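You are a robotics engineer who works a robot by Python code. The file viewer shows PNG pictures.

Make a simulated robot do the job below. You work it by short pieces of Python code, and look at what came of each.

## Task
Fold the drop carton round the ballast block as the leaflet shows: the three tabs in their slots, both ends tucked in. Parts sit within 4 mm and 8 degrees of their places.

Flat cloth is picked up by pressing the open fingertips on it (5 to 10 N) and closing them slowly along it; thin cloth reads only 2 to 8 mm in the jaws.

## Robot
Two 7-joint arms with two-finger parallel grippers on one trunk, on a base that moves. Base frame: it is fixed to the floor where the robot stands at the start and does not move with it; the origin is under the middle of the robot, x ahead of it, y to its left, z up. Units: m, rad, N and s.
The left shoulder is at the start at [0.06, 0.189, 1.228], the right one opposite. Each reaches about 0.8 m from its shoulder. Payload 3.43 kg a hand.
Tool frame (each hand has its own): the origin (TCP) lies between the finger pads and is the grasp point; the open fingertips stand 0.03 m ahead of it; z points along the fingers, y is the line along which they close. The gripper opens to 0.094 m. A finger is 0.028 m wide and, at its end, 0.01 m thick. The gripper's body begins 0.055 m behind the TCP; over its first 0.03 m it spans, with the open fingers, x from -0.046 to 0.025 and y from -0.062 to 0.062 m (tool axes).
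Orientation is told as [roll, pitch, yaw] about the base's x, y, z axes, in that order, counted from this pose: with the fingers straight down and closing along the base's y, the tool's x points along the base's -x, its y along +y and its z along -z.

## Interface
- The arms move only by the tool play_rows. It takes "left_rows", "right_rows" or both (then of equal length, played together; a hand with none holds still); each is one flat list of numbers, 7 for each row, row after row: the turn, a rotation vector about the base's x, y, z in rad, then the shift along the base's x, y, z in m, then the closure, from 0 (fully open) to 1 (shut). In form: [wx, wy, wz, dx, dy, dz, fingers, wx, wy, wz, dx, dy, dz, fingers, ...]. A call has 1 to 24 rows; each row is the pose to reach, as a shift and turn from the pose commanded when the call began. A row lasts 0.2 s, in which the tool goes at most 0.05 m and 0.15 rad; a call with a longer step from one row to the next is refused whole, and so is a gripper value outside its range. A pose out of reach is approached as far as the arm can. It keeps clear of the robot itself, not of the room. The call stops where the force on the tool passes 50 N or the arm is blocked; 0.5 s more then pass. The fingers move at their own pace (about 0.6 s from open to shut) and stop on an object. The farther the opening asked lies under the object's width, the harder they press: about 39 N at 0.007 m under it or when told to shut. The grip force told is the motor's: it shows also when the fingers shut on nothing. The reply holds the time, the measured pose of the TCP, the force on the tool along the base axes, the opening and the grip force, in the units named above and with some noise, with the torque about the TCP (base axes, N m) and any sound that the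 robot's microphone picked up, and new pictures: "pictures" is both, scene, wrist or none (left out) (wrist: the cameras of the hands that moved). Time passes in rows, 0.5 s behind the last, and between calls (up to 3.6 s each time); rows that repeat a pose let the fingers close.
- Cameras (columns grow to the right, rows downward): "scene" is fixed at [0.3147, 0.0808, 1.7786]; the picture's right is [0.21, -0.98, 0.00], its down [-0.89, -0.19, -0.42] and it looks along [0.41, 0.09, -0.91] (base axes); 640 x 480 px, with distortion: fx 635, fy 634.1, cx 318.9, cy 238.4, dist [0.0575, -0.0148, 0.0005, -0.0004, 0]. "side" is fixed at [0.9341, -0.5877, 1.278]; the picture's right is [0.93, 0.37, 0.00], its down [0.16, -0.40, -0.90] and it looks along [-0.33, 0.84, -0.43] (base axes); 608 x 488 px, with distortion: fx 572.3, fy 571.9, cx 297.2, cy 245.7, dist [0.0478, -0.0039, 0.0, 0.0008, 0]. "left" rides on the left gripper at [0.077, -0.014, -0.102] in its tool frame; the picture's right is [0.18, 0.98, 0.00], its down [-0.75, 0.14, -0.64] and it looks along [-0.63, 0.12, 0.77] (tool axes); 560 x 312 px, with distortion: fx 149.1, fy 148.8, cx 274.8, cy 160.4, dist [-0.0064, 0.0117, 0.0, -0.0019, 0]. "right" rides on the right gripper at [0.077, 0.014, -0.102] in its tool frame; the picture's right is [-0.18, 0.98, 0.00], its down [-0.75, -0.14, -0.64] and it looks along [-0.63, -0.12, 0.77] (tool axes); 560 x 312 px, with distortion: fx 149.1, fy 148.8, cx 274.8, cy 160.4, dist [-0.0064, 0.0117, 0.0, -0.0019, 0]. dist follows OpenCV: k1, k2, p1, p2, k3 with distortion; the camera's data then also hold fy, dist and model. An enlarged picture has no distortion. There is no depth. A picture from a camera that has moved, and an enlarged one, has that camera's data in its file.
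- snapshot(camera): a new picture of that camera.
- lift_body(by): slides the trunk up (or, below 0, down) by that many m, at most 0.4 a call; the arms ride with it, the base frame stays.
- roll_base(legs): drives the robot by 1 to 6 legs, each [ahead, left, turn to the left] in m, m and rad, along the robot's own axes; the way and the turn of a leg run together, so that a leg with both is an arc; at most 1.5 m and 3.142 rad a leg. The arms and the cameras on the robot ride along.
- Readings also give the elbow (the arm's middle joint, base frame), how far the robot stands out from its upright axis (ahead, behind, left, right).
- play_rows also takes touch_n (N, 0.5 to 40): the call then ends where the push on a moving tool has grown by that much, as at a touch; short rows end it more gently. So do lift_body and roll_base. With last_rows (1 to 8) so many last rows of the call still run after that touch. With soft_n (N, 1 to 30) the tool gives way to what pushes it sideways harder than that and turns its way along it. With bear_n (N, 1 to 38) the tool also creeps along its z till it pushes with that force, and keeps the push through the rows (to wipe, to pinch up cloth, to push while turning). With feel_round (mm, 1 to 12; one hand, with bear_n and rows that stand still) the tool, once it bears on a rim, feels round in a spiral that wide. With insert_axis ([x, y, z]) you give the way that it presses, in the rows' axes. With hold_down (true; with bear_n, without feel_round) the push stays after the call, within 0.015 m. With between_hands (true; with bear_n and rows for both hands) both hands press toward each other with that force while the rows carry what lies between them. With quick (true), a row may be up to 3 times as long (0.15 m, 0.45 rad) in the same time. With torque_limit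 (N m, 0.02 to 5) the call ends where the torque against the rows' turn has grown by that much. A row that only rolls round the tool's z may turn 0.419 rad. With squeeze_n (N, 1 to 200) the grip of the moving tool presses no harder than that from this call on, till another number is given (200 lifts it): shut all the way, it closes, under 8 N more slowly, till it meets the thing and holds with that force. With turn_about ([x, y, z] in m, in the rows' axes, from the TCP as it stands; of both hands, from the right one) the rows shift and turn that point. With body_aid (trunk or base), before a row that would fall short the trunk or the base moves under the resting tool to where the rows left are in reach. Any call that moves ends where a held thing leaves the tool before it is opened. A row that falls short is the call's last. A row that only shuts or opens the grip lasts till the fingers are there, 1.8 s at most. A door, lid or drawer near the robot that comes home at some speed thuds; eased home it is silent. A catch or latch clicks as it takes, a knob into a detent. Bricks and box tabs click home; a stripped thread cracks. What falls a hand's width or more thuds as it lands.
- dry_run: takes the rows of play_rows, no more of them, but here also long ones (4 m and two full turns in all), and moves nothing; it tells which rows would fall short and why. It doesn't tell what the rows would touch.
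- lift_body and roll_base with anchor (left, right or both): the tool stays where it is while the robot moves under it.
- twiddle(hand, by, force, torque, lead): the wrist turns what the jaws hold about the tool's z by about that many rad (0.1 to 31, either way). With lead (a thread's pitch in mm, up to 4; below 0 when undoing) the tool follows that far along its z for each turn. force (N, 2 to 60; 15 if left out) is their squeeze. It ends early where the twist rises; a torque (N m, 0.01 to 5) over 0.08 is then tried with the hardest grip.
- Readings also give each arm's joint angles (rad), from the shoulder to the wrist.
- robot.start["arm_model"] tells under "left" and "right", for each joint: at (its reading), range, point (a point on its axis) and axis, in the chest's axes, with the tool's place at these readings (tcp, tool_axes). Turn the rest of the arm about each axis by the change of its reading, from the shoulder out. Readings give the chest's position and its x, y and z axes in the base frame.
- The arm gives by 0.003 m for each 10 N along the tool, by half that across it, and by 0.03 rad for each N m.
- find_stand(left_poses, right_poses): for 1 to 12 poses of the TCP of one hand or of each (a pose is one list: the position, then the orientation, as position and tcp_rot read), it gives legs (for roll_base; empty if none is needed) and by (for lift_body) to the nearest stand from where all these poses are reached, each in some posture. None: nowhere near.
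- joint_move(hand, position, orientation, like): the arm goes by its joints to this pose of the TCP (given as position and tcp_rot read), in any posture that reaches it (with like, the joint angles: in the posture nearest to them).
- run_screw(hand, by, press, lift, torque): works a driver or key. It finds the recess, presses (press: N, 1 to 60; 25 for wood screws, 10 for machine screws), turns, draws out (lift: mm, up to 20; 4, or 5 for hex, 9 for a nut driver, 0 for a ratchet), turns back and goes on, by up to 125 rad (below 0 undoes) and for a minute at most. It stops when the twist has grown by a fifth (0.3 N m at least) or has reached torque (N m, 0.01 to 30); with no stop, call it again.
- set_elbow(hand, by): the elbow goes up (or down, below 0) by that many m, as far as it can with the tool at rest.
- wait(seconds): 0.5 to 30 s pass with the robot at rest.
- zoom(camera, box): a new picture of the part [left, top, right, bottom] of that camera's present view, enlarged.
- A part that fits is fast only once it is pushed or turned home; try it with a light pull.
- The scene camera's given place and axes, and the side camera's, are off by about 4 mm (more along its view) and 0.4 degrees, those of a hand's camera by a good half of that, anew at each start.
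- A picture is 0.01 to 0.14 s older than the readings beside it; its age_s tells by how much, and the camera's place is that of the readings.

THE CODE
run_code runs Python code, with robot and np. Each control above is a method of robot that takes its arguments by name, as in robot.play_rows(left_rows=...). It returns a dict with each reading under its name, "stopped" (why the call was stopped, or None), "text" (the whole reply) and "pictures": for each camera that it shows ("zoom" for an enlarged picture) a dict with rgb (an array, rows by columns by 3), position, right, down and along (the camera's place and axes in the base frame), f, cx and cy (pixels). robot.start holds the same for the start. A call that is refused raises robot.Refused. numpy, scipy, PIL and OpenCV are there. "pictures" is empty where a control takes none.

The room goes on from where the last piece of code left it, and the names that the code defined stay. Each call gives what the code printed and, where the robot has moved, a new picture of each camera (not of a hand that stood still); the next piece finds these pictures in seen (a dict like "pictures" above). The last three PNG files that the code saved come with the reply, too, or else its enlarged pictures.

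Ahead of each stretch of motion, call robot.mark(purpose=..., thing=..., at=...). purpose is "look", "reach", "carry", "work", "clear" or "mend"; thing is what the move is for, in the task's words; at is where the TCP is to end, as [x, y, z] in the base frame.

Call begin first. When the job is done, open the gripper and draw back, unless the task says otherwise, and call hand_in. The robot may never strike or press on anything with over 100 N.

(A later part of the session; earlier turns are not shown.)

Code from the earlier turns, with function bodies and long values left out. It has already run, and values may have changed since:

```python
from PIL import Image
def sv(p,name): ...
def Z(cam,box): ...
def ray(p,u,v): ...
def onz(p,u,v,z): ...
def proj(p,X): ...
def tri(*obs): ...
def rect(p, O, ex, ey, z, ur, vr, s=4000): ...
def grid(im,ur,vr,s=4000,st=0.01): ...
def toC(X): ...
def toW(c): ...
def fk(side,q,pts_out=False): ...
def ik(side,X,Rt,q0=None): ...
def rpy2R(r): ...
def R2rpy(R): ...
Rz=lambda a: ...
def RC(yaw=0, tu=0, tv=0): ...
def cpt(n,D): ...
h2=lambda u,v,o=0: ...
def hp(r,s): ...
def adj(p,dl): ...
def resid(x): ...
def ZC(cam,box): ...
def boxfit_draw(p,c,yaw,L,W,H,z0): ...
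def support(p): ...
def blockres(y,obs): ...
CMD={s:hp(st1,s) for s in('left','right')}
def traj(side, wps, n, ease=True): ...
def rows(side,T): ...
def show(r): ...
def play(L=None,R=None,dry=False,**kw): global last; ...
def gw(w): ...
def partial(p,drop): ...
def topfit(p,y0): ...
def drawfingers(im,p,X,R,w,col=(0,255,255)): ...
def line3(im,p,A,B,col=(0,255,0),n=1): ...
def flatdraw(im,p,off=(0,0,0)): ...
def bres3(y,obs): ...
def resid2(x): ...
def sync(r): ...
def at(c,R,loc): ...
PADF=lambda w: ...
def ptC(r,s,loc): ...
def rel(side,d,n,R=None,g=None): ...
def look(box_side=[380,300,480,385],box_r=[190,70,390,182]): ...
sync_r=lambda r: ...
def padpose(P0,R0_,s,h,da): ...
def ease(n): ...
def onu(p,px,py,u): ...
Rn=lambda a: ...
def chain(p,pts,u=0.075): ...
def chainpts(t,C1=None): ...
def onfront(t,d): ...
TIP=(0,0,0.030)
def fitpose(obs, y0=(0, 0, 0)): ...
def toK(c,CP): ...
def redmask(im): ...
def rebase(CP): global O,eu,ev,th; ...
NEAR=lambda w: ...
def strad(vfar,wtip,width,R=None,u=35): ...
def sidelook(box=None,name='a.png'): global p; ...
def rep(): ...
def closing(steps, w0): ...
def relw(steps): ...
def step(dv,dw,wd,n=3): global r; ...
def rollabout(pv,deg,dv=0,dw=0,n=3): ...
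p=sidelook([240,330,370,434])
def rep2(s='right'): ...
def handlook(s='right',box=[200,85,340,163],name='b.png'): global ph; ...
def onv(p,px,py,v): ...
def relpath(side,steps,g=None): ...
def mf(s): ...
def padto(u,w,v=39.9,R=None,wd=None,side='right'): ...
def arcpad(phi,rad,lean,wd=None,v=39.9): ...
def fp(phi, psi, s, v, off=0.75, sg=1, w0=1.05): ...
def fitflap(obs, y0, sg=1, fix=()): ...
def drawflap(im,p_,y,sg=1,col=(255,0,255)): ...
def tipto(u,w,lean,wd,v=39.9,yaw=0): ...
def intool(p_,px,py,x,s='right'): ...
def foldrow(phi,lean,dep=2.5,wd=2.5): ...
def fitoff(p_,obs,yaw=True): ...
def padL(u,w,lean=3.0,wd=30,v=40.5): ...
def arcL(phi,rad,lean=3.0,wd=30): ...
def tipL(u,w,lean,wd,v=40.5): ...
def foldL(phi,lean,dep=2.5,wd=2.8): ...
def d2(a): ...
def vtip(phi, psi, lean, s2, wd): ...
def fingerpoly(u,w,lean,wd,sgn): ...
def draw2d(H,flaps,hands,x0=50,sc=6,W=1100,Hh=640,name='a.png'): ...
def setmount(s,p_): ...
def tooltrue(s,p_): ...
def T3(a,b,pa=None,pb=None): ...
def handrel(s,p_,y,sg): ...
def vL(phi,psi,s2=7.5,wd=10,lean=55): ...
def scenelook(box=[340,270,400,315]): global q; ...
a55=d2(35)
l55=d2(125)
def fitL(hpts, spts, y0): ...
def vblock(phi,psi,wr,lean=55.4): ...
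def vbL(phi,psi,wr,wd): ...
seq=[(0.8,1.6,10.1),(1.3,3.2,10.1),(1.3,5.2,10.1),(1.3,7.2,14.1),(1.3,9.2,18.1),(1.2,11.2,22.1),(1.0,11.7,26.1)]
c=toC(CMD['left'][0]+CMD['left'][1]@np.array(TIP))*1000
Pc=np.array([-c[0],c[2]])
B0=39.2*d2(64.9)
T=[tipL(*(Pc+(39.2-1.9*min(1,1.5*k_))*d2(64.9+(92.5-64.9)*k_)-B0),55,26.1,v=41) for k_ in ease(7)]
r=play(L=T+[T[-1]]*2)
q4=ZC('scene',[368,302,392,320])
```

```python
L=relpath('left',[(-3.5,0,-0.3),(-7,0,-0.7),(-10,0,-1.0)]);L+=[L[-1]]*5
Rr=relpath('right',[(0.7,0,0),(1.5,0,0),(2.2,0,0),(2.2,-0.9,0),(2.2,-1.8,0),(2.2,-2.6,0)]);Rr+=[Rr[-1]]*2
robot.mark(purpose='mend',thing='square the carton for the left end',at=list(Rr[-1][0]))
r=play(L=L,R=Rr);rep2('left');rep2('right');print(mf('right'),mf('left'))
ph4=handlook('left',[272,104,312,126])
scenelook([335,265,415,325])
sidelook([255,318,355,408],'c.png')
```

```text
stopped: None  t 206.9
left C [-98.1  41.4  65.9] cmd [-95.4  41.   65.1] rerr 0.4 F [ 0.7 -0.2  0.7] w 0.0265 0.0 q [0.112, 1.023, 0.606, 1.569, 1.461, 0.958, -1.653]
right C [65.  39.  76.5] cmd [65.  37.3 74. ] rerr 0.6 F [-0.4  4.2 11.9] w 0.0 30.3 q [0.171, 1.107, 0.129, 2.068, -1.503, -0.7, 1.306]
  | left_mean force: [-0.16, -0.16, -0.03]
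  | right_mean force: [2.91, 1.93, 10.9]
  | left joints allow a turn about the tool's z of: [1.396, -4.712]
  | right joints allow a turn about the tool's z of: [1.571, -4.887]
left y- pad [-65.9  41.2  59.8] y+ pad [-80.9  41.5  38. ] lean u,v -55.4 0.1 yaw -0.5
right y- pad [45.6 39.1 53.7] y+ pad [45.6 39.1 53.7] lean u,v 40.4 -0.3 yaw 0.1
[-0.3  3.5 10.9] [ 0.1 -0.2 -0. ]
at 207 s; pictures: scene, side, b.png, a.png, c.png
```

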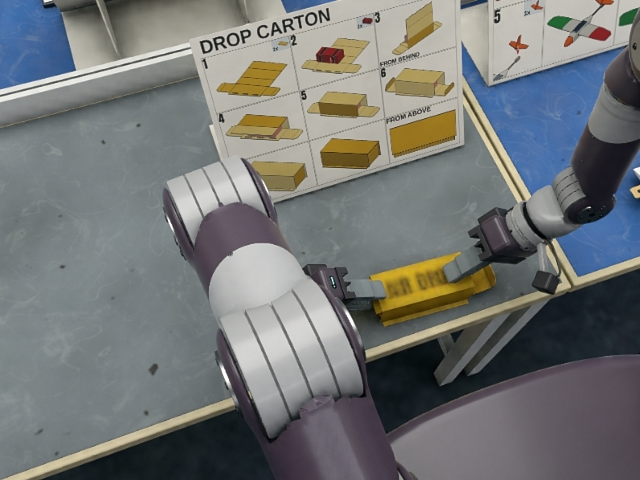

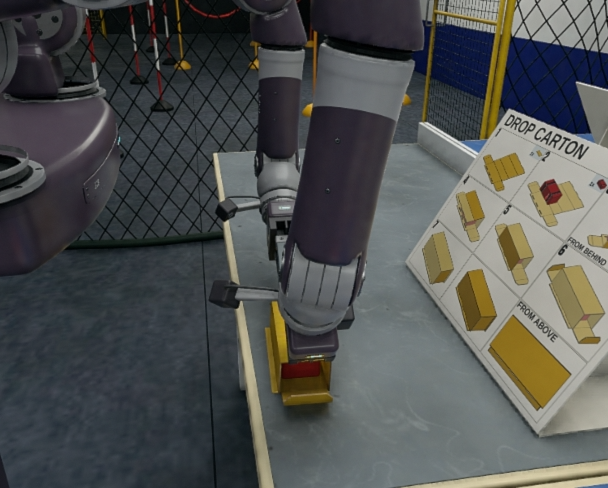

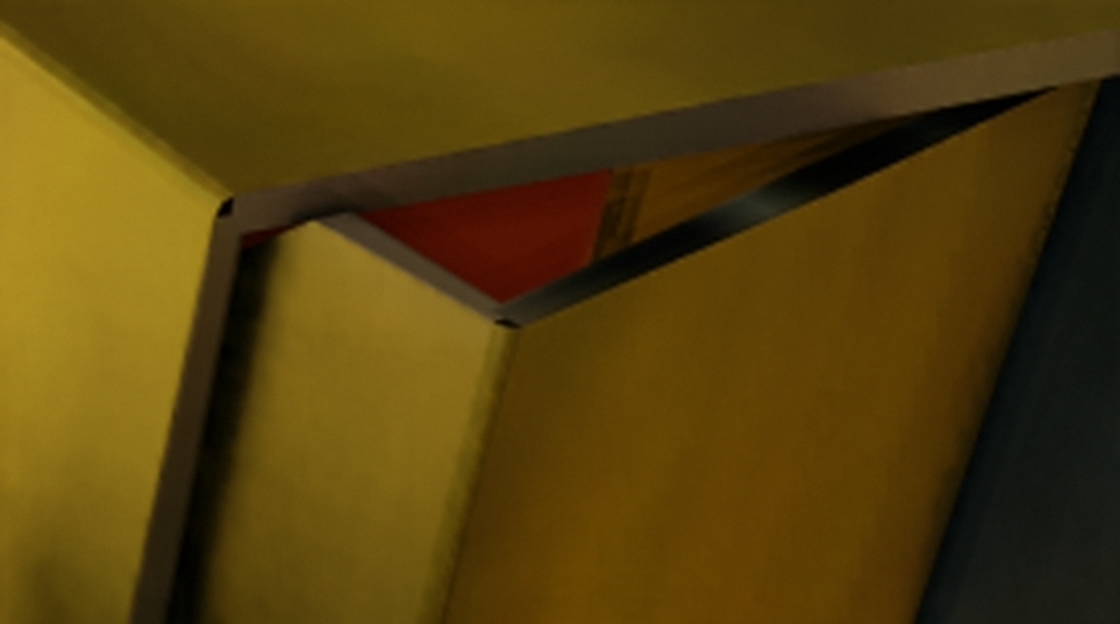

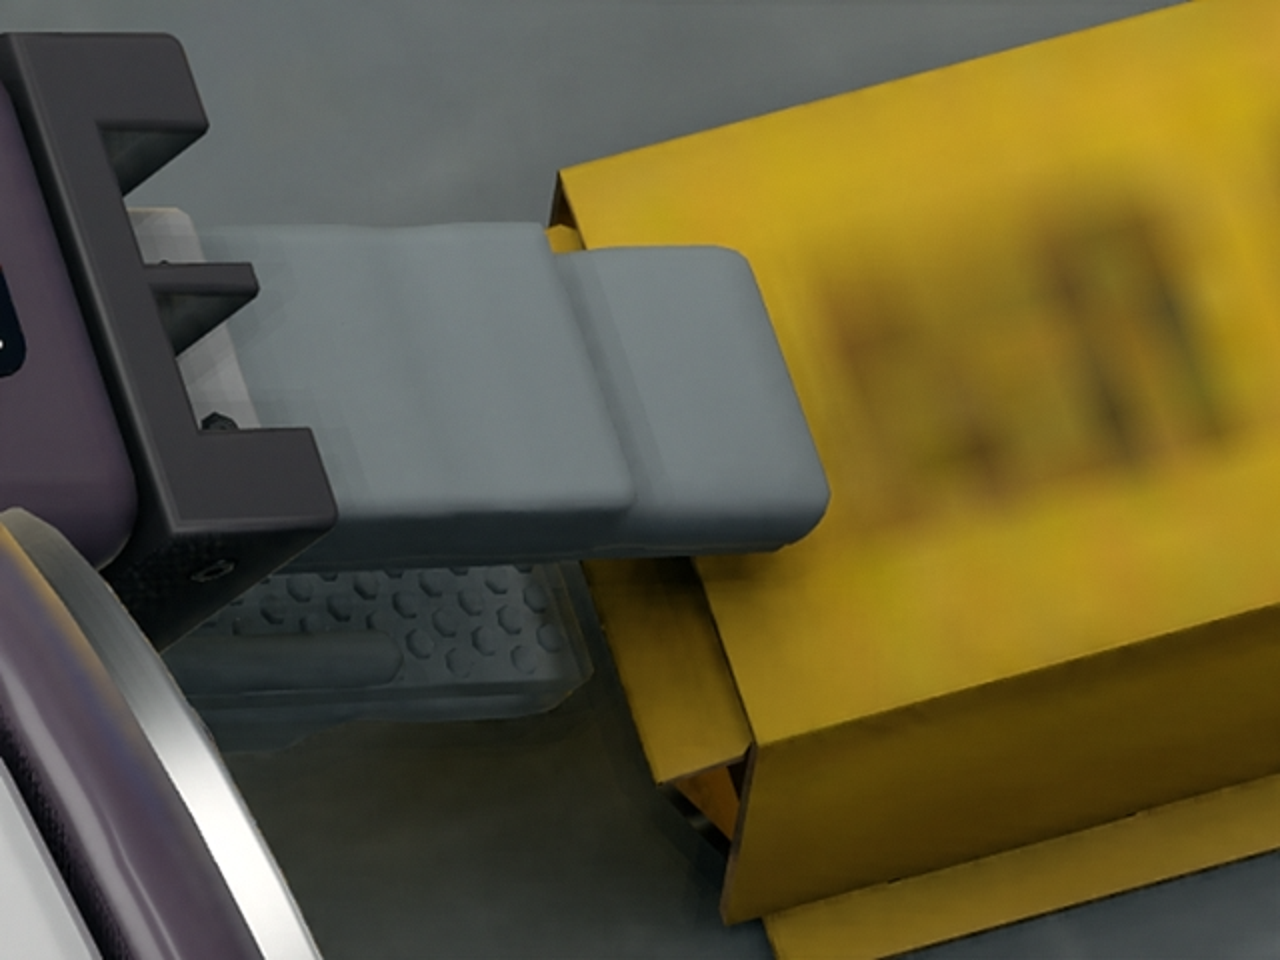

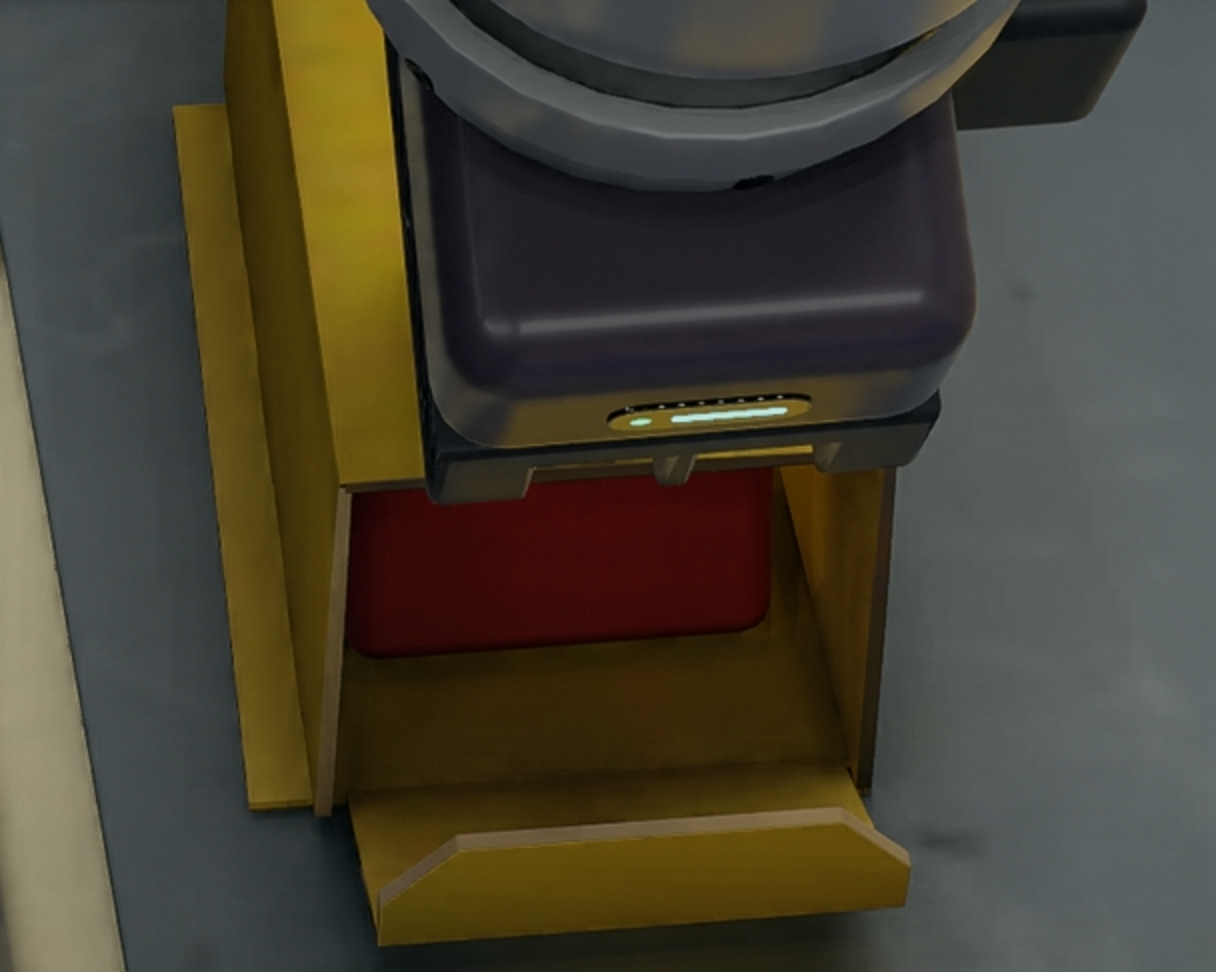

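```python
Rr=relpath('right',[(0,-0.8,0),(0,-1.6,0)]);Rr+=[Rr[-1]]*2
r=play(R=Rr);rep2('right');print(mf('right'),mf('left'))
ph4=handlook('left',[272,104,312,126])
sidelook([255,318,355,408],'c.png')
```

```text
stopped: None  t 207.8
left C [-98.4  41.7  65.7] cmd [-95.4  41.   65.1] rerr 0.4 F [-0.6 -0.2 -0.4] w 0.0265 0.1 q [0.112, 1.021, 0.606, 1.569, 1.461, 0.958, -1.653]
right C [65.2 38.3 76.4] cmd [65.  35.7 74. ] rerr 0.6 F [-1.6  6.4 11.3] w 0.0 30.0 q [0.175, 1.103, 0.136, 2.073, -1.489, -0.702, 1.288]
  | left_mean force: [-0.28, 0.19, 0.3]
  | right_mean force: [4.87, 4.48, 11.65]
  | right joints allow a turn about the tool's z of: [1.745, -4.887]
right y- pad [45.8 38.6 53.6] y+ pad [45.8 38.6 53.6] lean u,v 40.4 -0.4 yaw -0.1
[-1.6  6.4 11.6] [-0.3 -0.2  0.3]
at 208 s; pictures: scene, side, b.png, c.png
```

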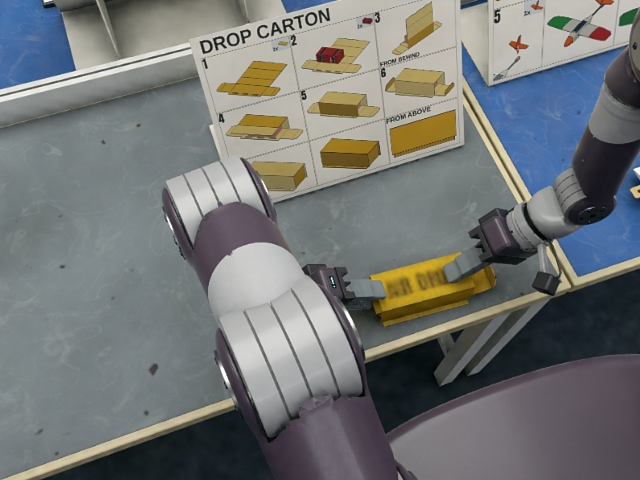

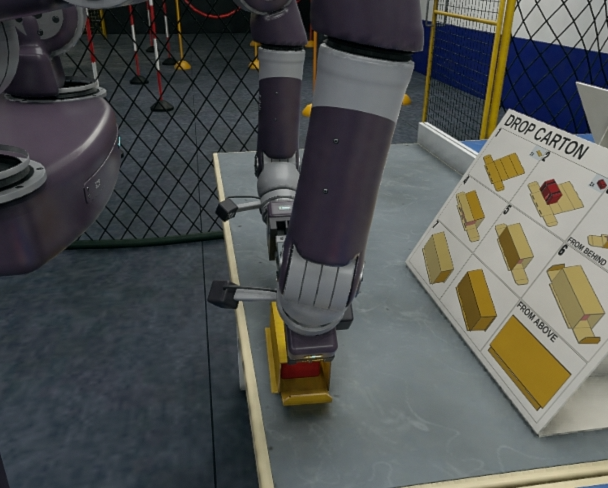

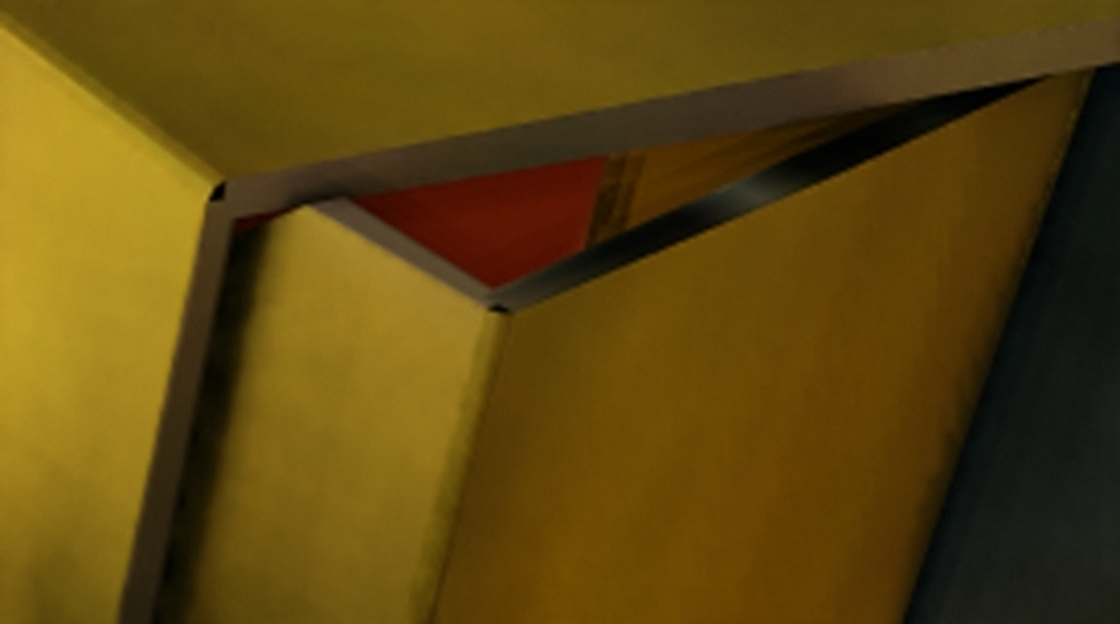

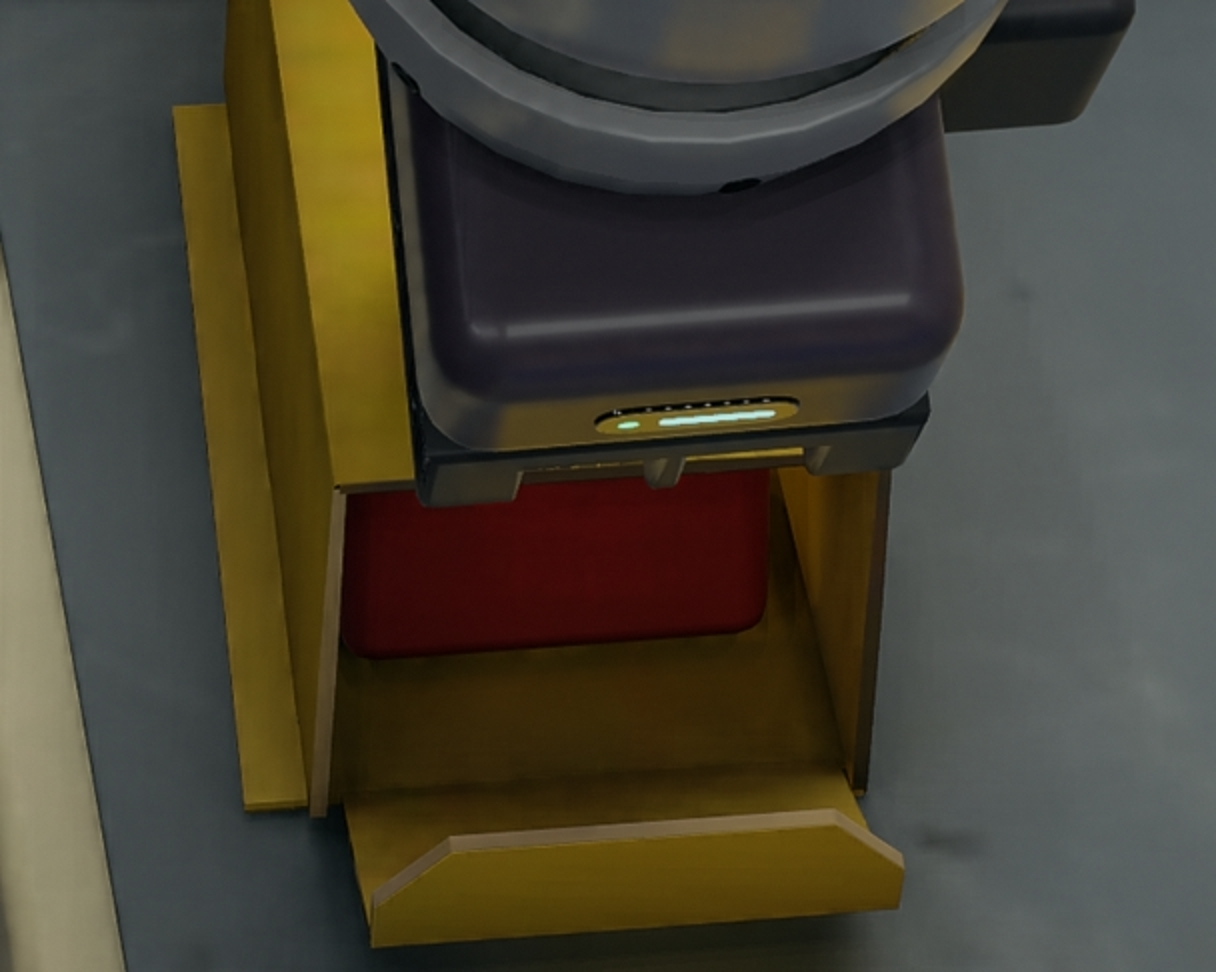

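```python
def wallpx(p_):
    # middle of the front wall's lit end face, top and bottom, in the side close-up
    im=p_['rgb'].astype(float);out=[]
    for y0,y1 in((255,275),(375,395)):
        xs=[]
        for yy in range(y0,y1):
            row=im[yy,150:185,2];row=np.clip(row-0.5*row.max(),0,None);xs.append(150+(row*np.arange(len(row))).sum()/row.sum())
        out.append(np.mean(xs))
    return np.round(out,2),round((out[0]-out[1])/4.55*46/33,2)
print('before',wallpx(p))
Rr=relpath('right',[(-0.1,0,-1.1),(-0.3,0,-2.2),(-0.5,0,-3.1),(-0.5,-0.7,-3.1),(-0.5,-1.4,-3.1),(-0.5,-2.0,-3.1)]);Rr+=[Rr[-1]]*2
r=play(R=Rr);rep2('right');print(mf('right'),mf('left'))
ph4=handlook('left',[272,104,312,126])
sidelook([255,318,355,408],'c.png');print('after',wallpx(p))
```

```text
before (array([168.28, 159.79]), np.float64(2.6))
stopped: None  t 209.5
left C [-98.   41.5  65.8] cmd [-95.4  41.   65.1] rerr 0.4 F [-0.6  1.1 -0.1] w 0.0265 0.0 q [0.112, 1.023, 0.606, 1.569, 1.461, 0.958, -1.653]
right C [64.  37.4 76.6] cmd [64.5 33.7 70.9] rerr 0.9 F [-0.1  8.1 17.3] w 0.0 30.3 q [0.176, 1.105, 0.141, 2.073, -1.478, -0.705, 1.274]
  | left_mean force: [0.19, -0.22, 0.25]
  | right_mean force: [7.54, 3.8, 17.72]
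  | right joints allow a turn about the tool's z of: [1.745, -4.887]
right y- pad [44.6 37.8 53.8] y+ pad [44.6 37.8 53.8] lean u,v 40.4 -0.8 yaw -0.4
[ 0.3  8.4 17.7] [0.3 0.1 0.2]
after (array([164.63, 156.62]), np.float64(2.45))
at 210 s; pictures: scene, side, b.png, c.png
```

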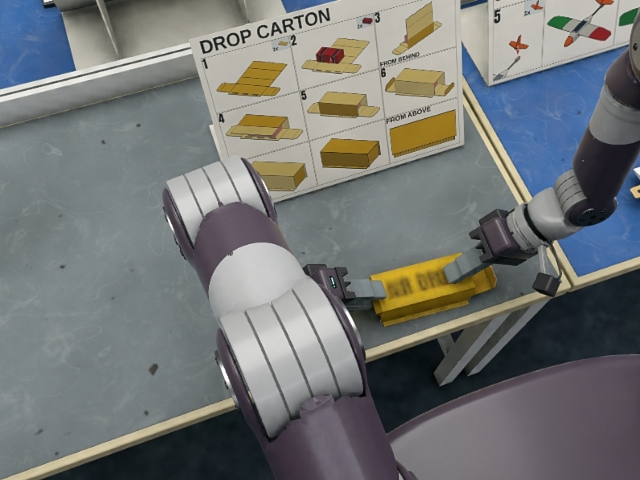

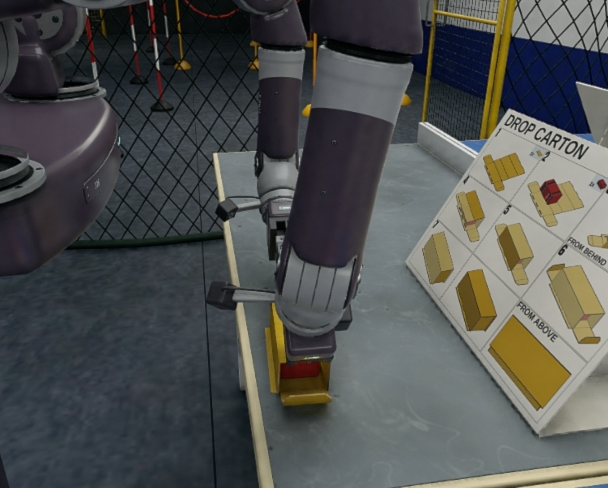

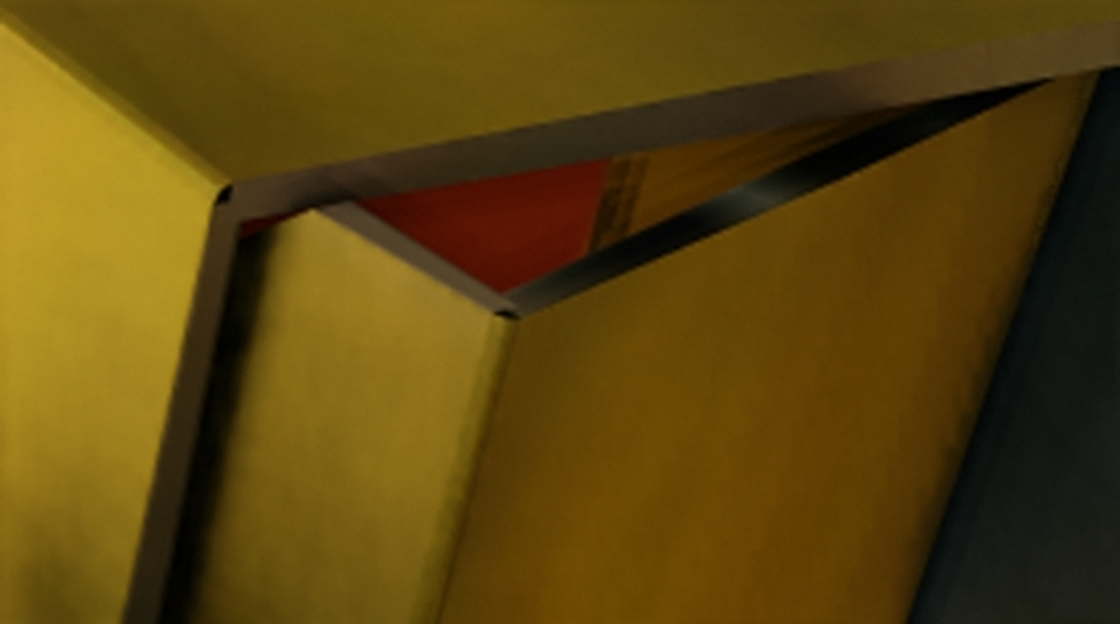

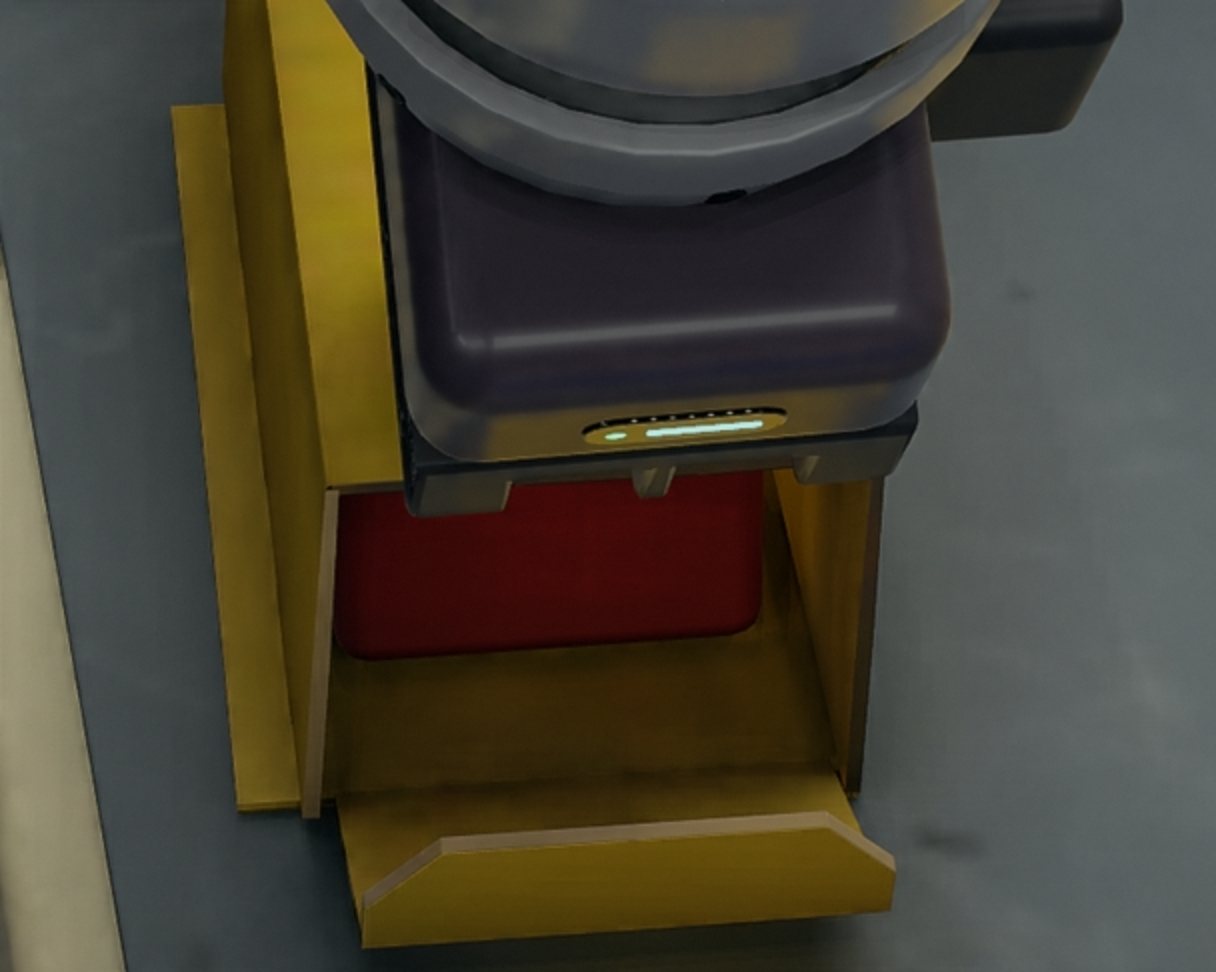

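```python
L=relpath('left',[(1.8,0,0.1),(3.6,0,0.3),(5.0,0,0.5)]);L+=[L[-1]]*2
robot.mark(purpose='work',thing='fold the left end up and tuck it in',at=list(L[-1][0]))
r=play(L=L);rep2('left');print(mf('right'),mf('left'))
ph4=handlook('left',[272,104,312,126])
sidelook([255,318,355,408],'c.png');print('after',wallpx(p))
```

```text
stopped: None  t 210.6
left C [-92.4  41.5  65.8] cmd [-90.4  41.   65.6] rerr 0.3 F [-5.6 -0.9 -1.2] w 0.027 2.2 q [0.096, 1.014, 0.609, 1.573, 1.475, 0.953, -1.655]
right C [64.2 36.8 76.6] cmd [64.5 33.7 70.9] rerr 0.9 F [ 2.7  8.7 18.3] w 0.0 30.5 q [0.176, 1.103, 0.141, 2.075, -1.477, -0.703, 1.272]
  | left_mean force: [-2.75, 4.74, -0.44]
  | right_mean force: [8.08, 2.15, 17.57]
  | left joints allow a turn about the tool's z of: [1.396, -4.712]
left y- pad [-60.1  41.2  59.6] y+ pad [-75.6  41.6  37.5] lean u,v -54.9 0.2 yaw -0.7
[ 2.   8.1 17.6] [-5.5 -0.1 -0.4]
after (array([162.03, 154.18]), np.float64(2.4))
at 211 s; pictures: scene, left, side, b.png, c.png
```

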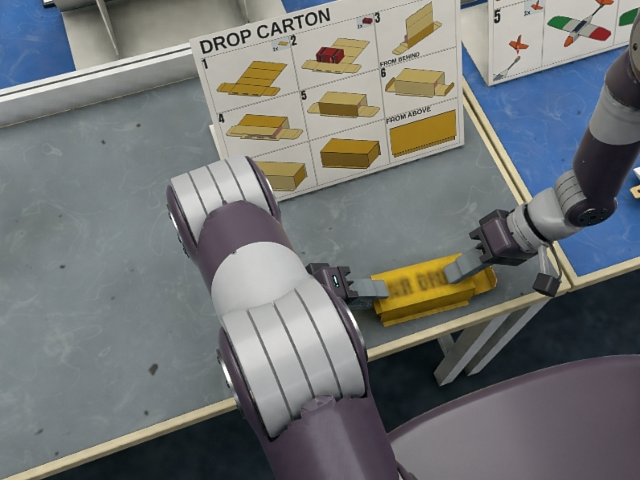

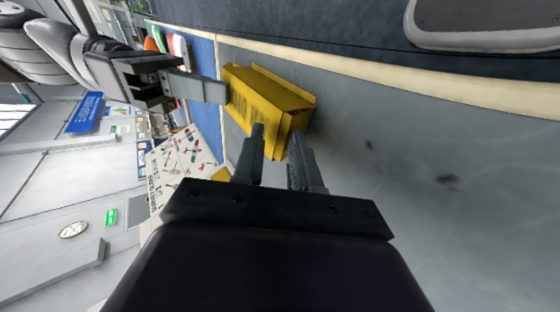

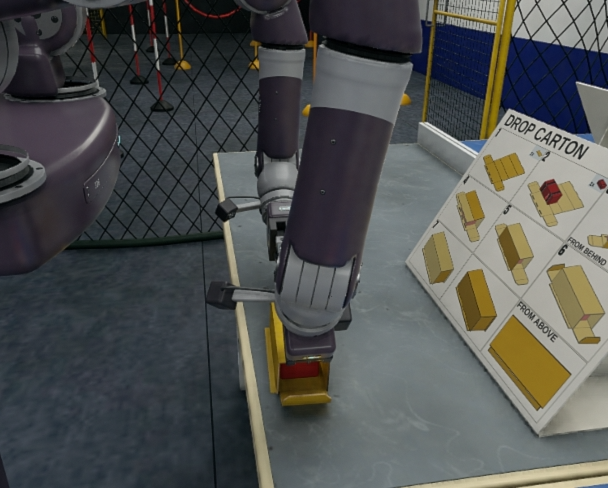

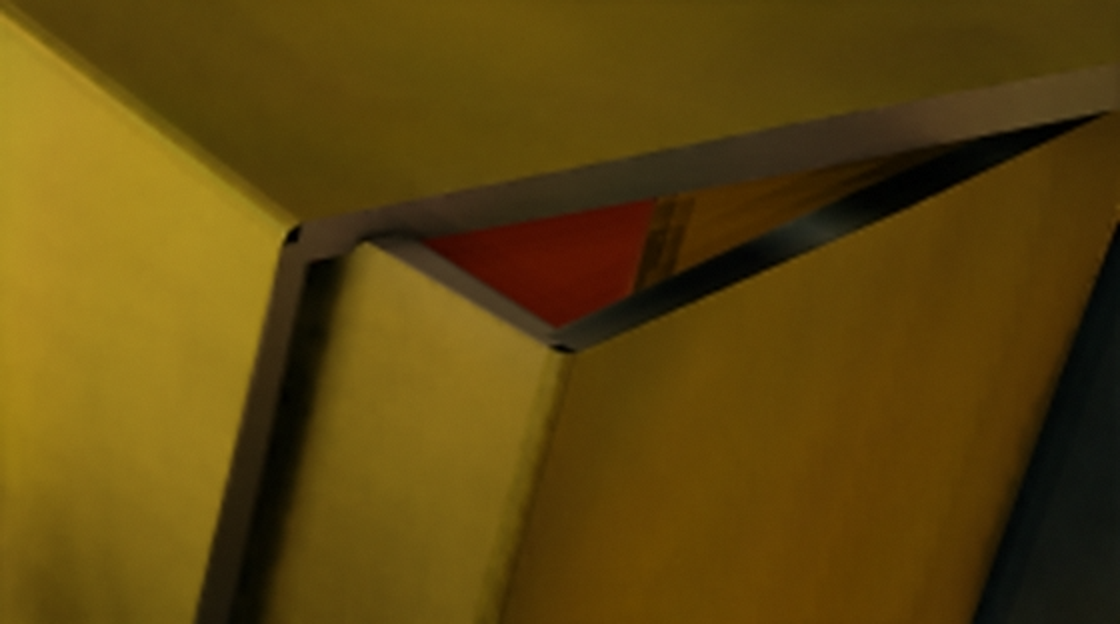

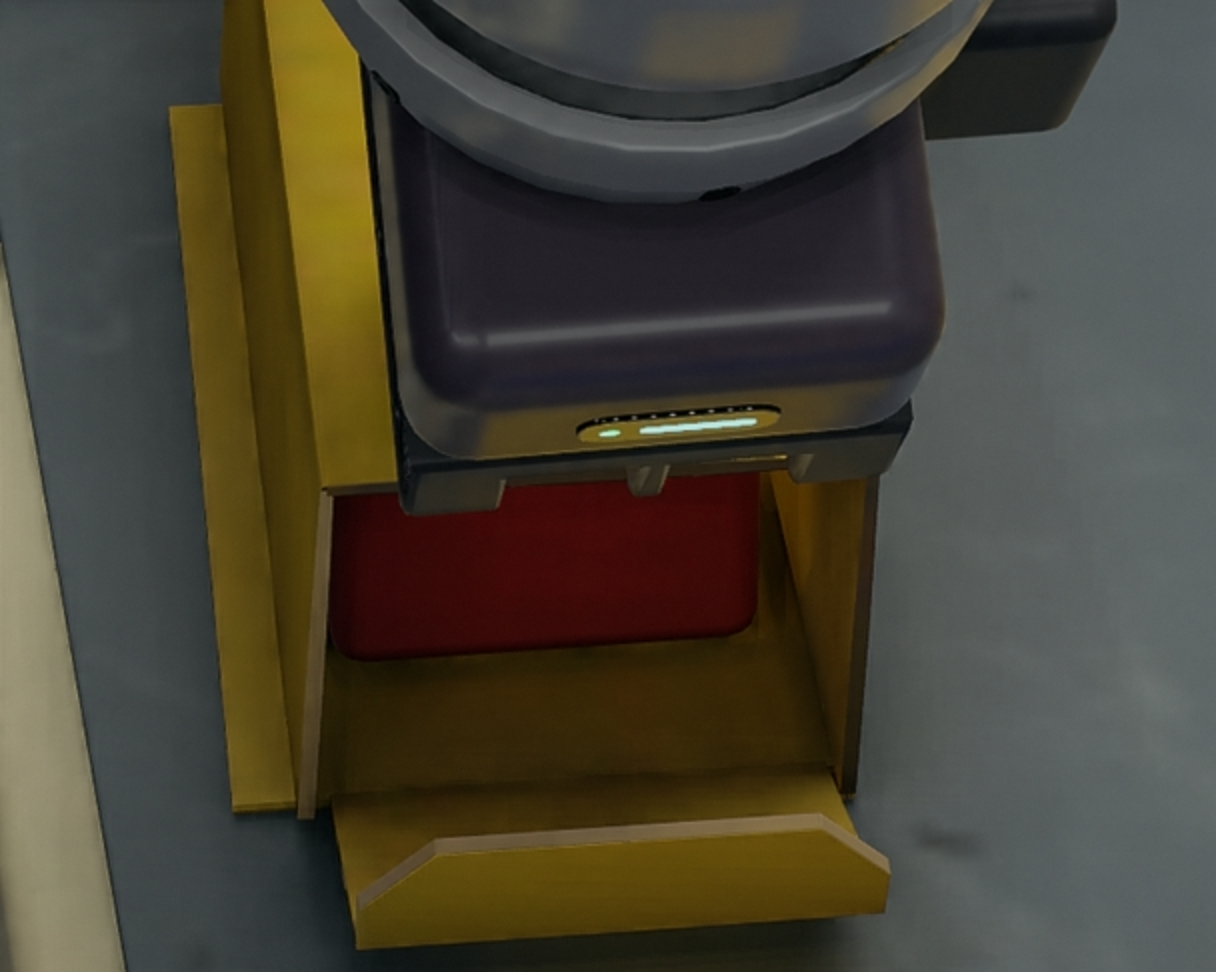

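```python
q=ZC('scene',[360,235,500,340]);Image.fromarray(q['rgb']).resize((1280,960),Image.BICUBIC).save('a.png')
ph=handlook('left',[200,70,340,148],'b.png')
pr=ZC('right',[200,70,340,148]);Image.fromarray(pr['rgb']).resize((1120,624),Image.BICUBIC).save('c.png')
```

```text
at 211 s; pictures: a.png, b.png, c.png
```

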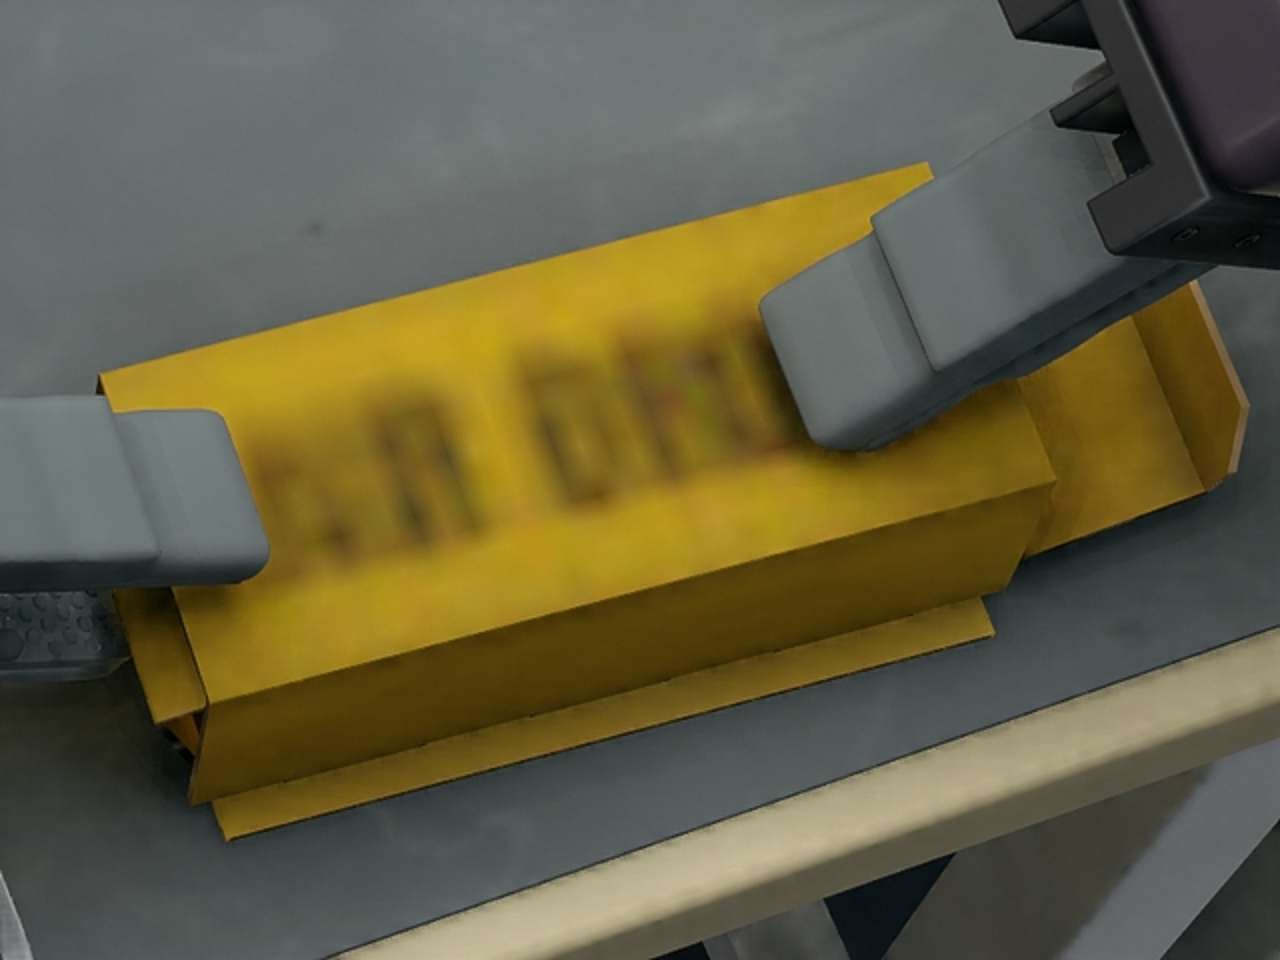

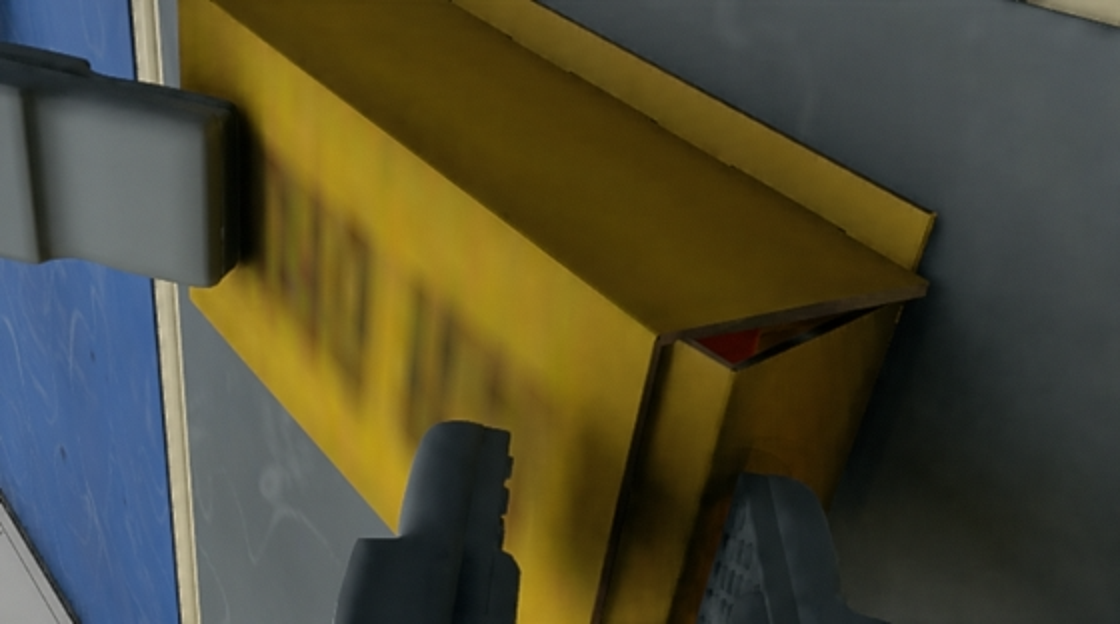

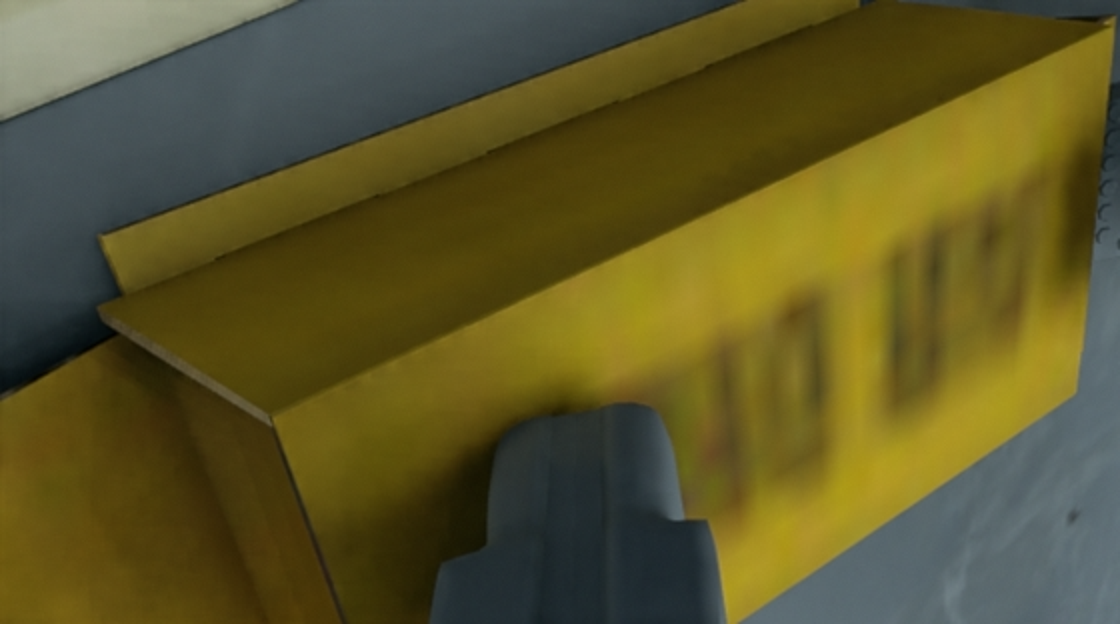

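```python
obs=[(q,(-70.7,0,1.8),h2(228,837)),(q,(70.7,0,1.8),h2(995,632)),(q,(-75,10.7,48.5),h2(209,705)),(q,(75,10.7,48.5),h2(1056,481)),(q,(-75,71,48),h2(101,374)),(q,(75,71,48),h2(927,163)),(p,(70.7,0,1.8),h2(232,808)),(p,(-70.7,0,1.8),h2(170,107))]
CP=fitpose(obs,(4,0,-1));rebase(CP)
rep2('left');rep2('right')
def cmdpt(s,loc): return toC(CMD[s][0]+CMD[s][1]@np.array(loc))*1000
print('cmd left B',cmdpt('left',NEAR(0.0261)).round(1),'cmd right TIP',cmdpt('right',TIP).round(1))
print('true left B',(toC((lambda X,R:X+R@np.array(NEAR(r['left_width']+0.0007)))(*tooltrue('left',ph)))*1000).round(1))
print(T3((659,337),(209,705)),T3((735,370),(157,722)))
```

```text
pose [ 4.63  0.9  -1.27] res [-1.   2.1  1.   1.9  0.1 -1.6  1.3 -1.4 -0.5  0.9  1.4  0.3  1.4 -1.3
  0.2 -0.6]
left y- pad [-65.6  38.9  59.6] y+ pad [-81.1  38.9  37.5] lean u,v -54.9 -0.8 yaw 0.6
right y- pad [39.3 37.1 53.8] y+ pad [39.3 37.1 53.8] lean u,v 40.4 0.1 yaw 0.9
cmd left B [-78.8  38.5  37.7] cmd right TIP [39.8 33.7 47.9]
true left B [-81.5  39.7  38.7]
(array([-75.9,   9.8,  51.2]), array([0.5, 0.5])) (array([-84.1,  10.4,  46.8]), array([0.3, 0.3]))
at 211 s; pictures: none, as the robot has not moved
```

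```python
YW=0.0
def BL(u,w,lean,wd,v=39.1): return padL(u,w,lean,wd,v)
def BR(u,w,lean,wd,v=39.5): return padto(u,w,v,RC(0,lean),wd/1000)
HRc=np.array([70.2,2.6]);HLc=np.array([69.3,0.6])
wl=[(81.0,37.6,55,26.1),(82.5,37.6,54,26.1),(82.8,37.6,49,29.5),(82.8,37.6,42,34),(82.8,37.6,35,34),(82.7,37.6,29,34),(82.5,37.6,25.5,34),(82.3,37.6,25,34)]
wr=[(40.5,53,40,0),(45,58,39,0),(56,60,35,0),(69,59,31,0),(78,54,27.5,7),(78.5,48,25.5,16),(76,43.5,25,24),(74,41.5,25,24)]
TLs=[BL(*a) for a in wl];TRs=[BR(*a) for a in wr]
TRs[0]=BR(*wr[0],v=37);TRs=[(X,R,min(g,1.0)) for X,R,g in TRs]
tt=lambda a:(*(np.array(a[:2])+a[3]/2*d2(180-a[2])),a[2],a[3])
draw2d(HLc,[(74,93)],[tt(a) for a in wl],x0=30,sc=8,name='a.png');draw2d(HRc,[(20,50)],[tt(a) for a in wr[1:]],x0=20,sc=8,name='b.png')
play(L=TLs,R=TRs,dry=True)
```

```text
every row is in reach
at 211 s; pictures: scene, side, a.png, b.png
```

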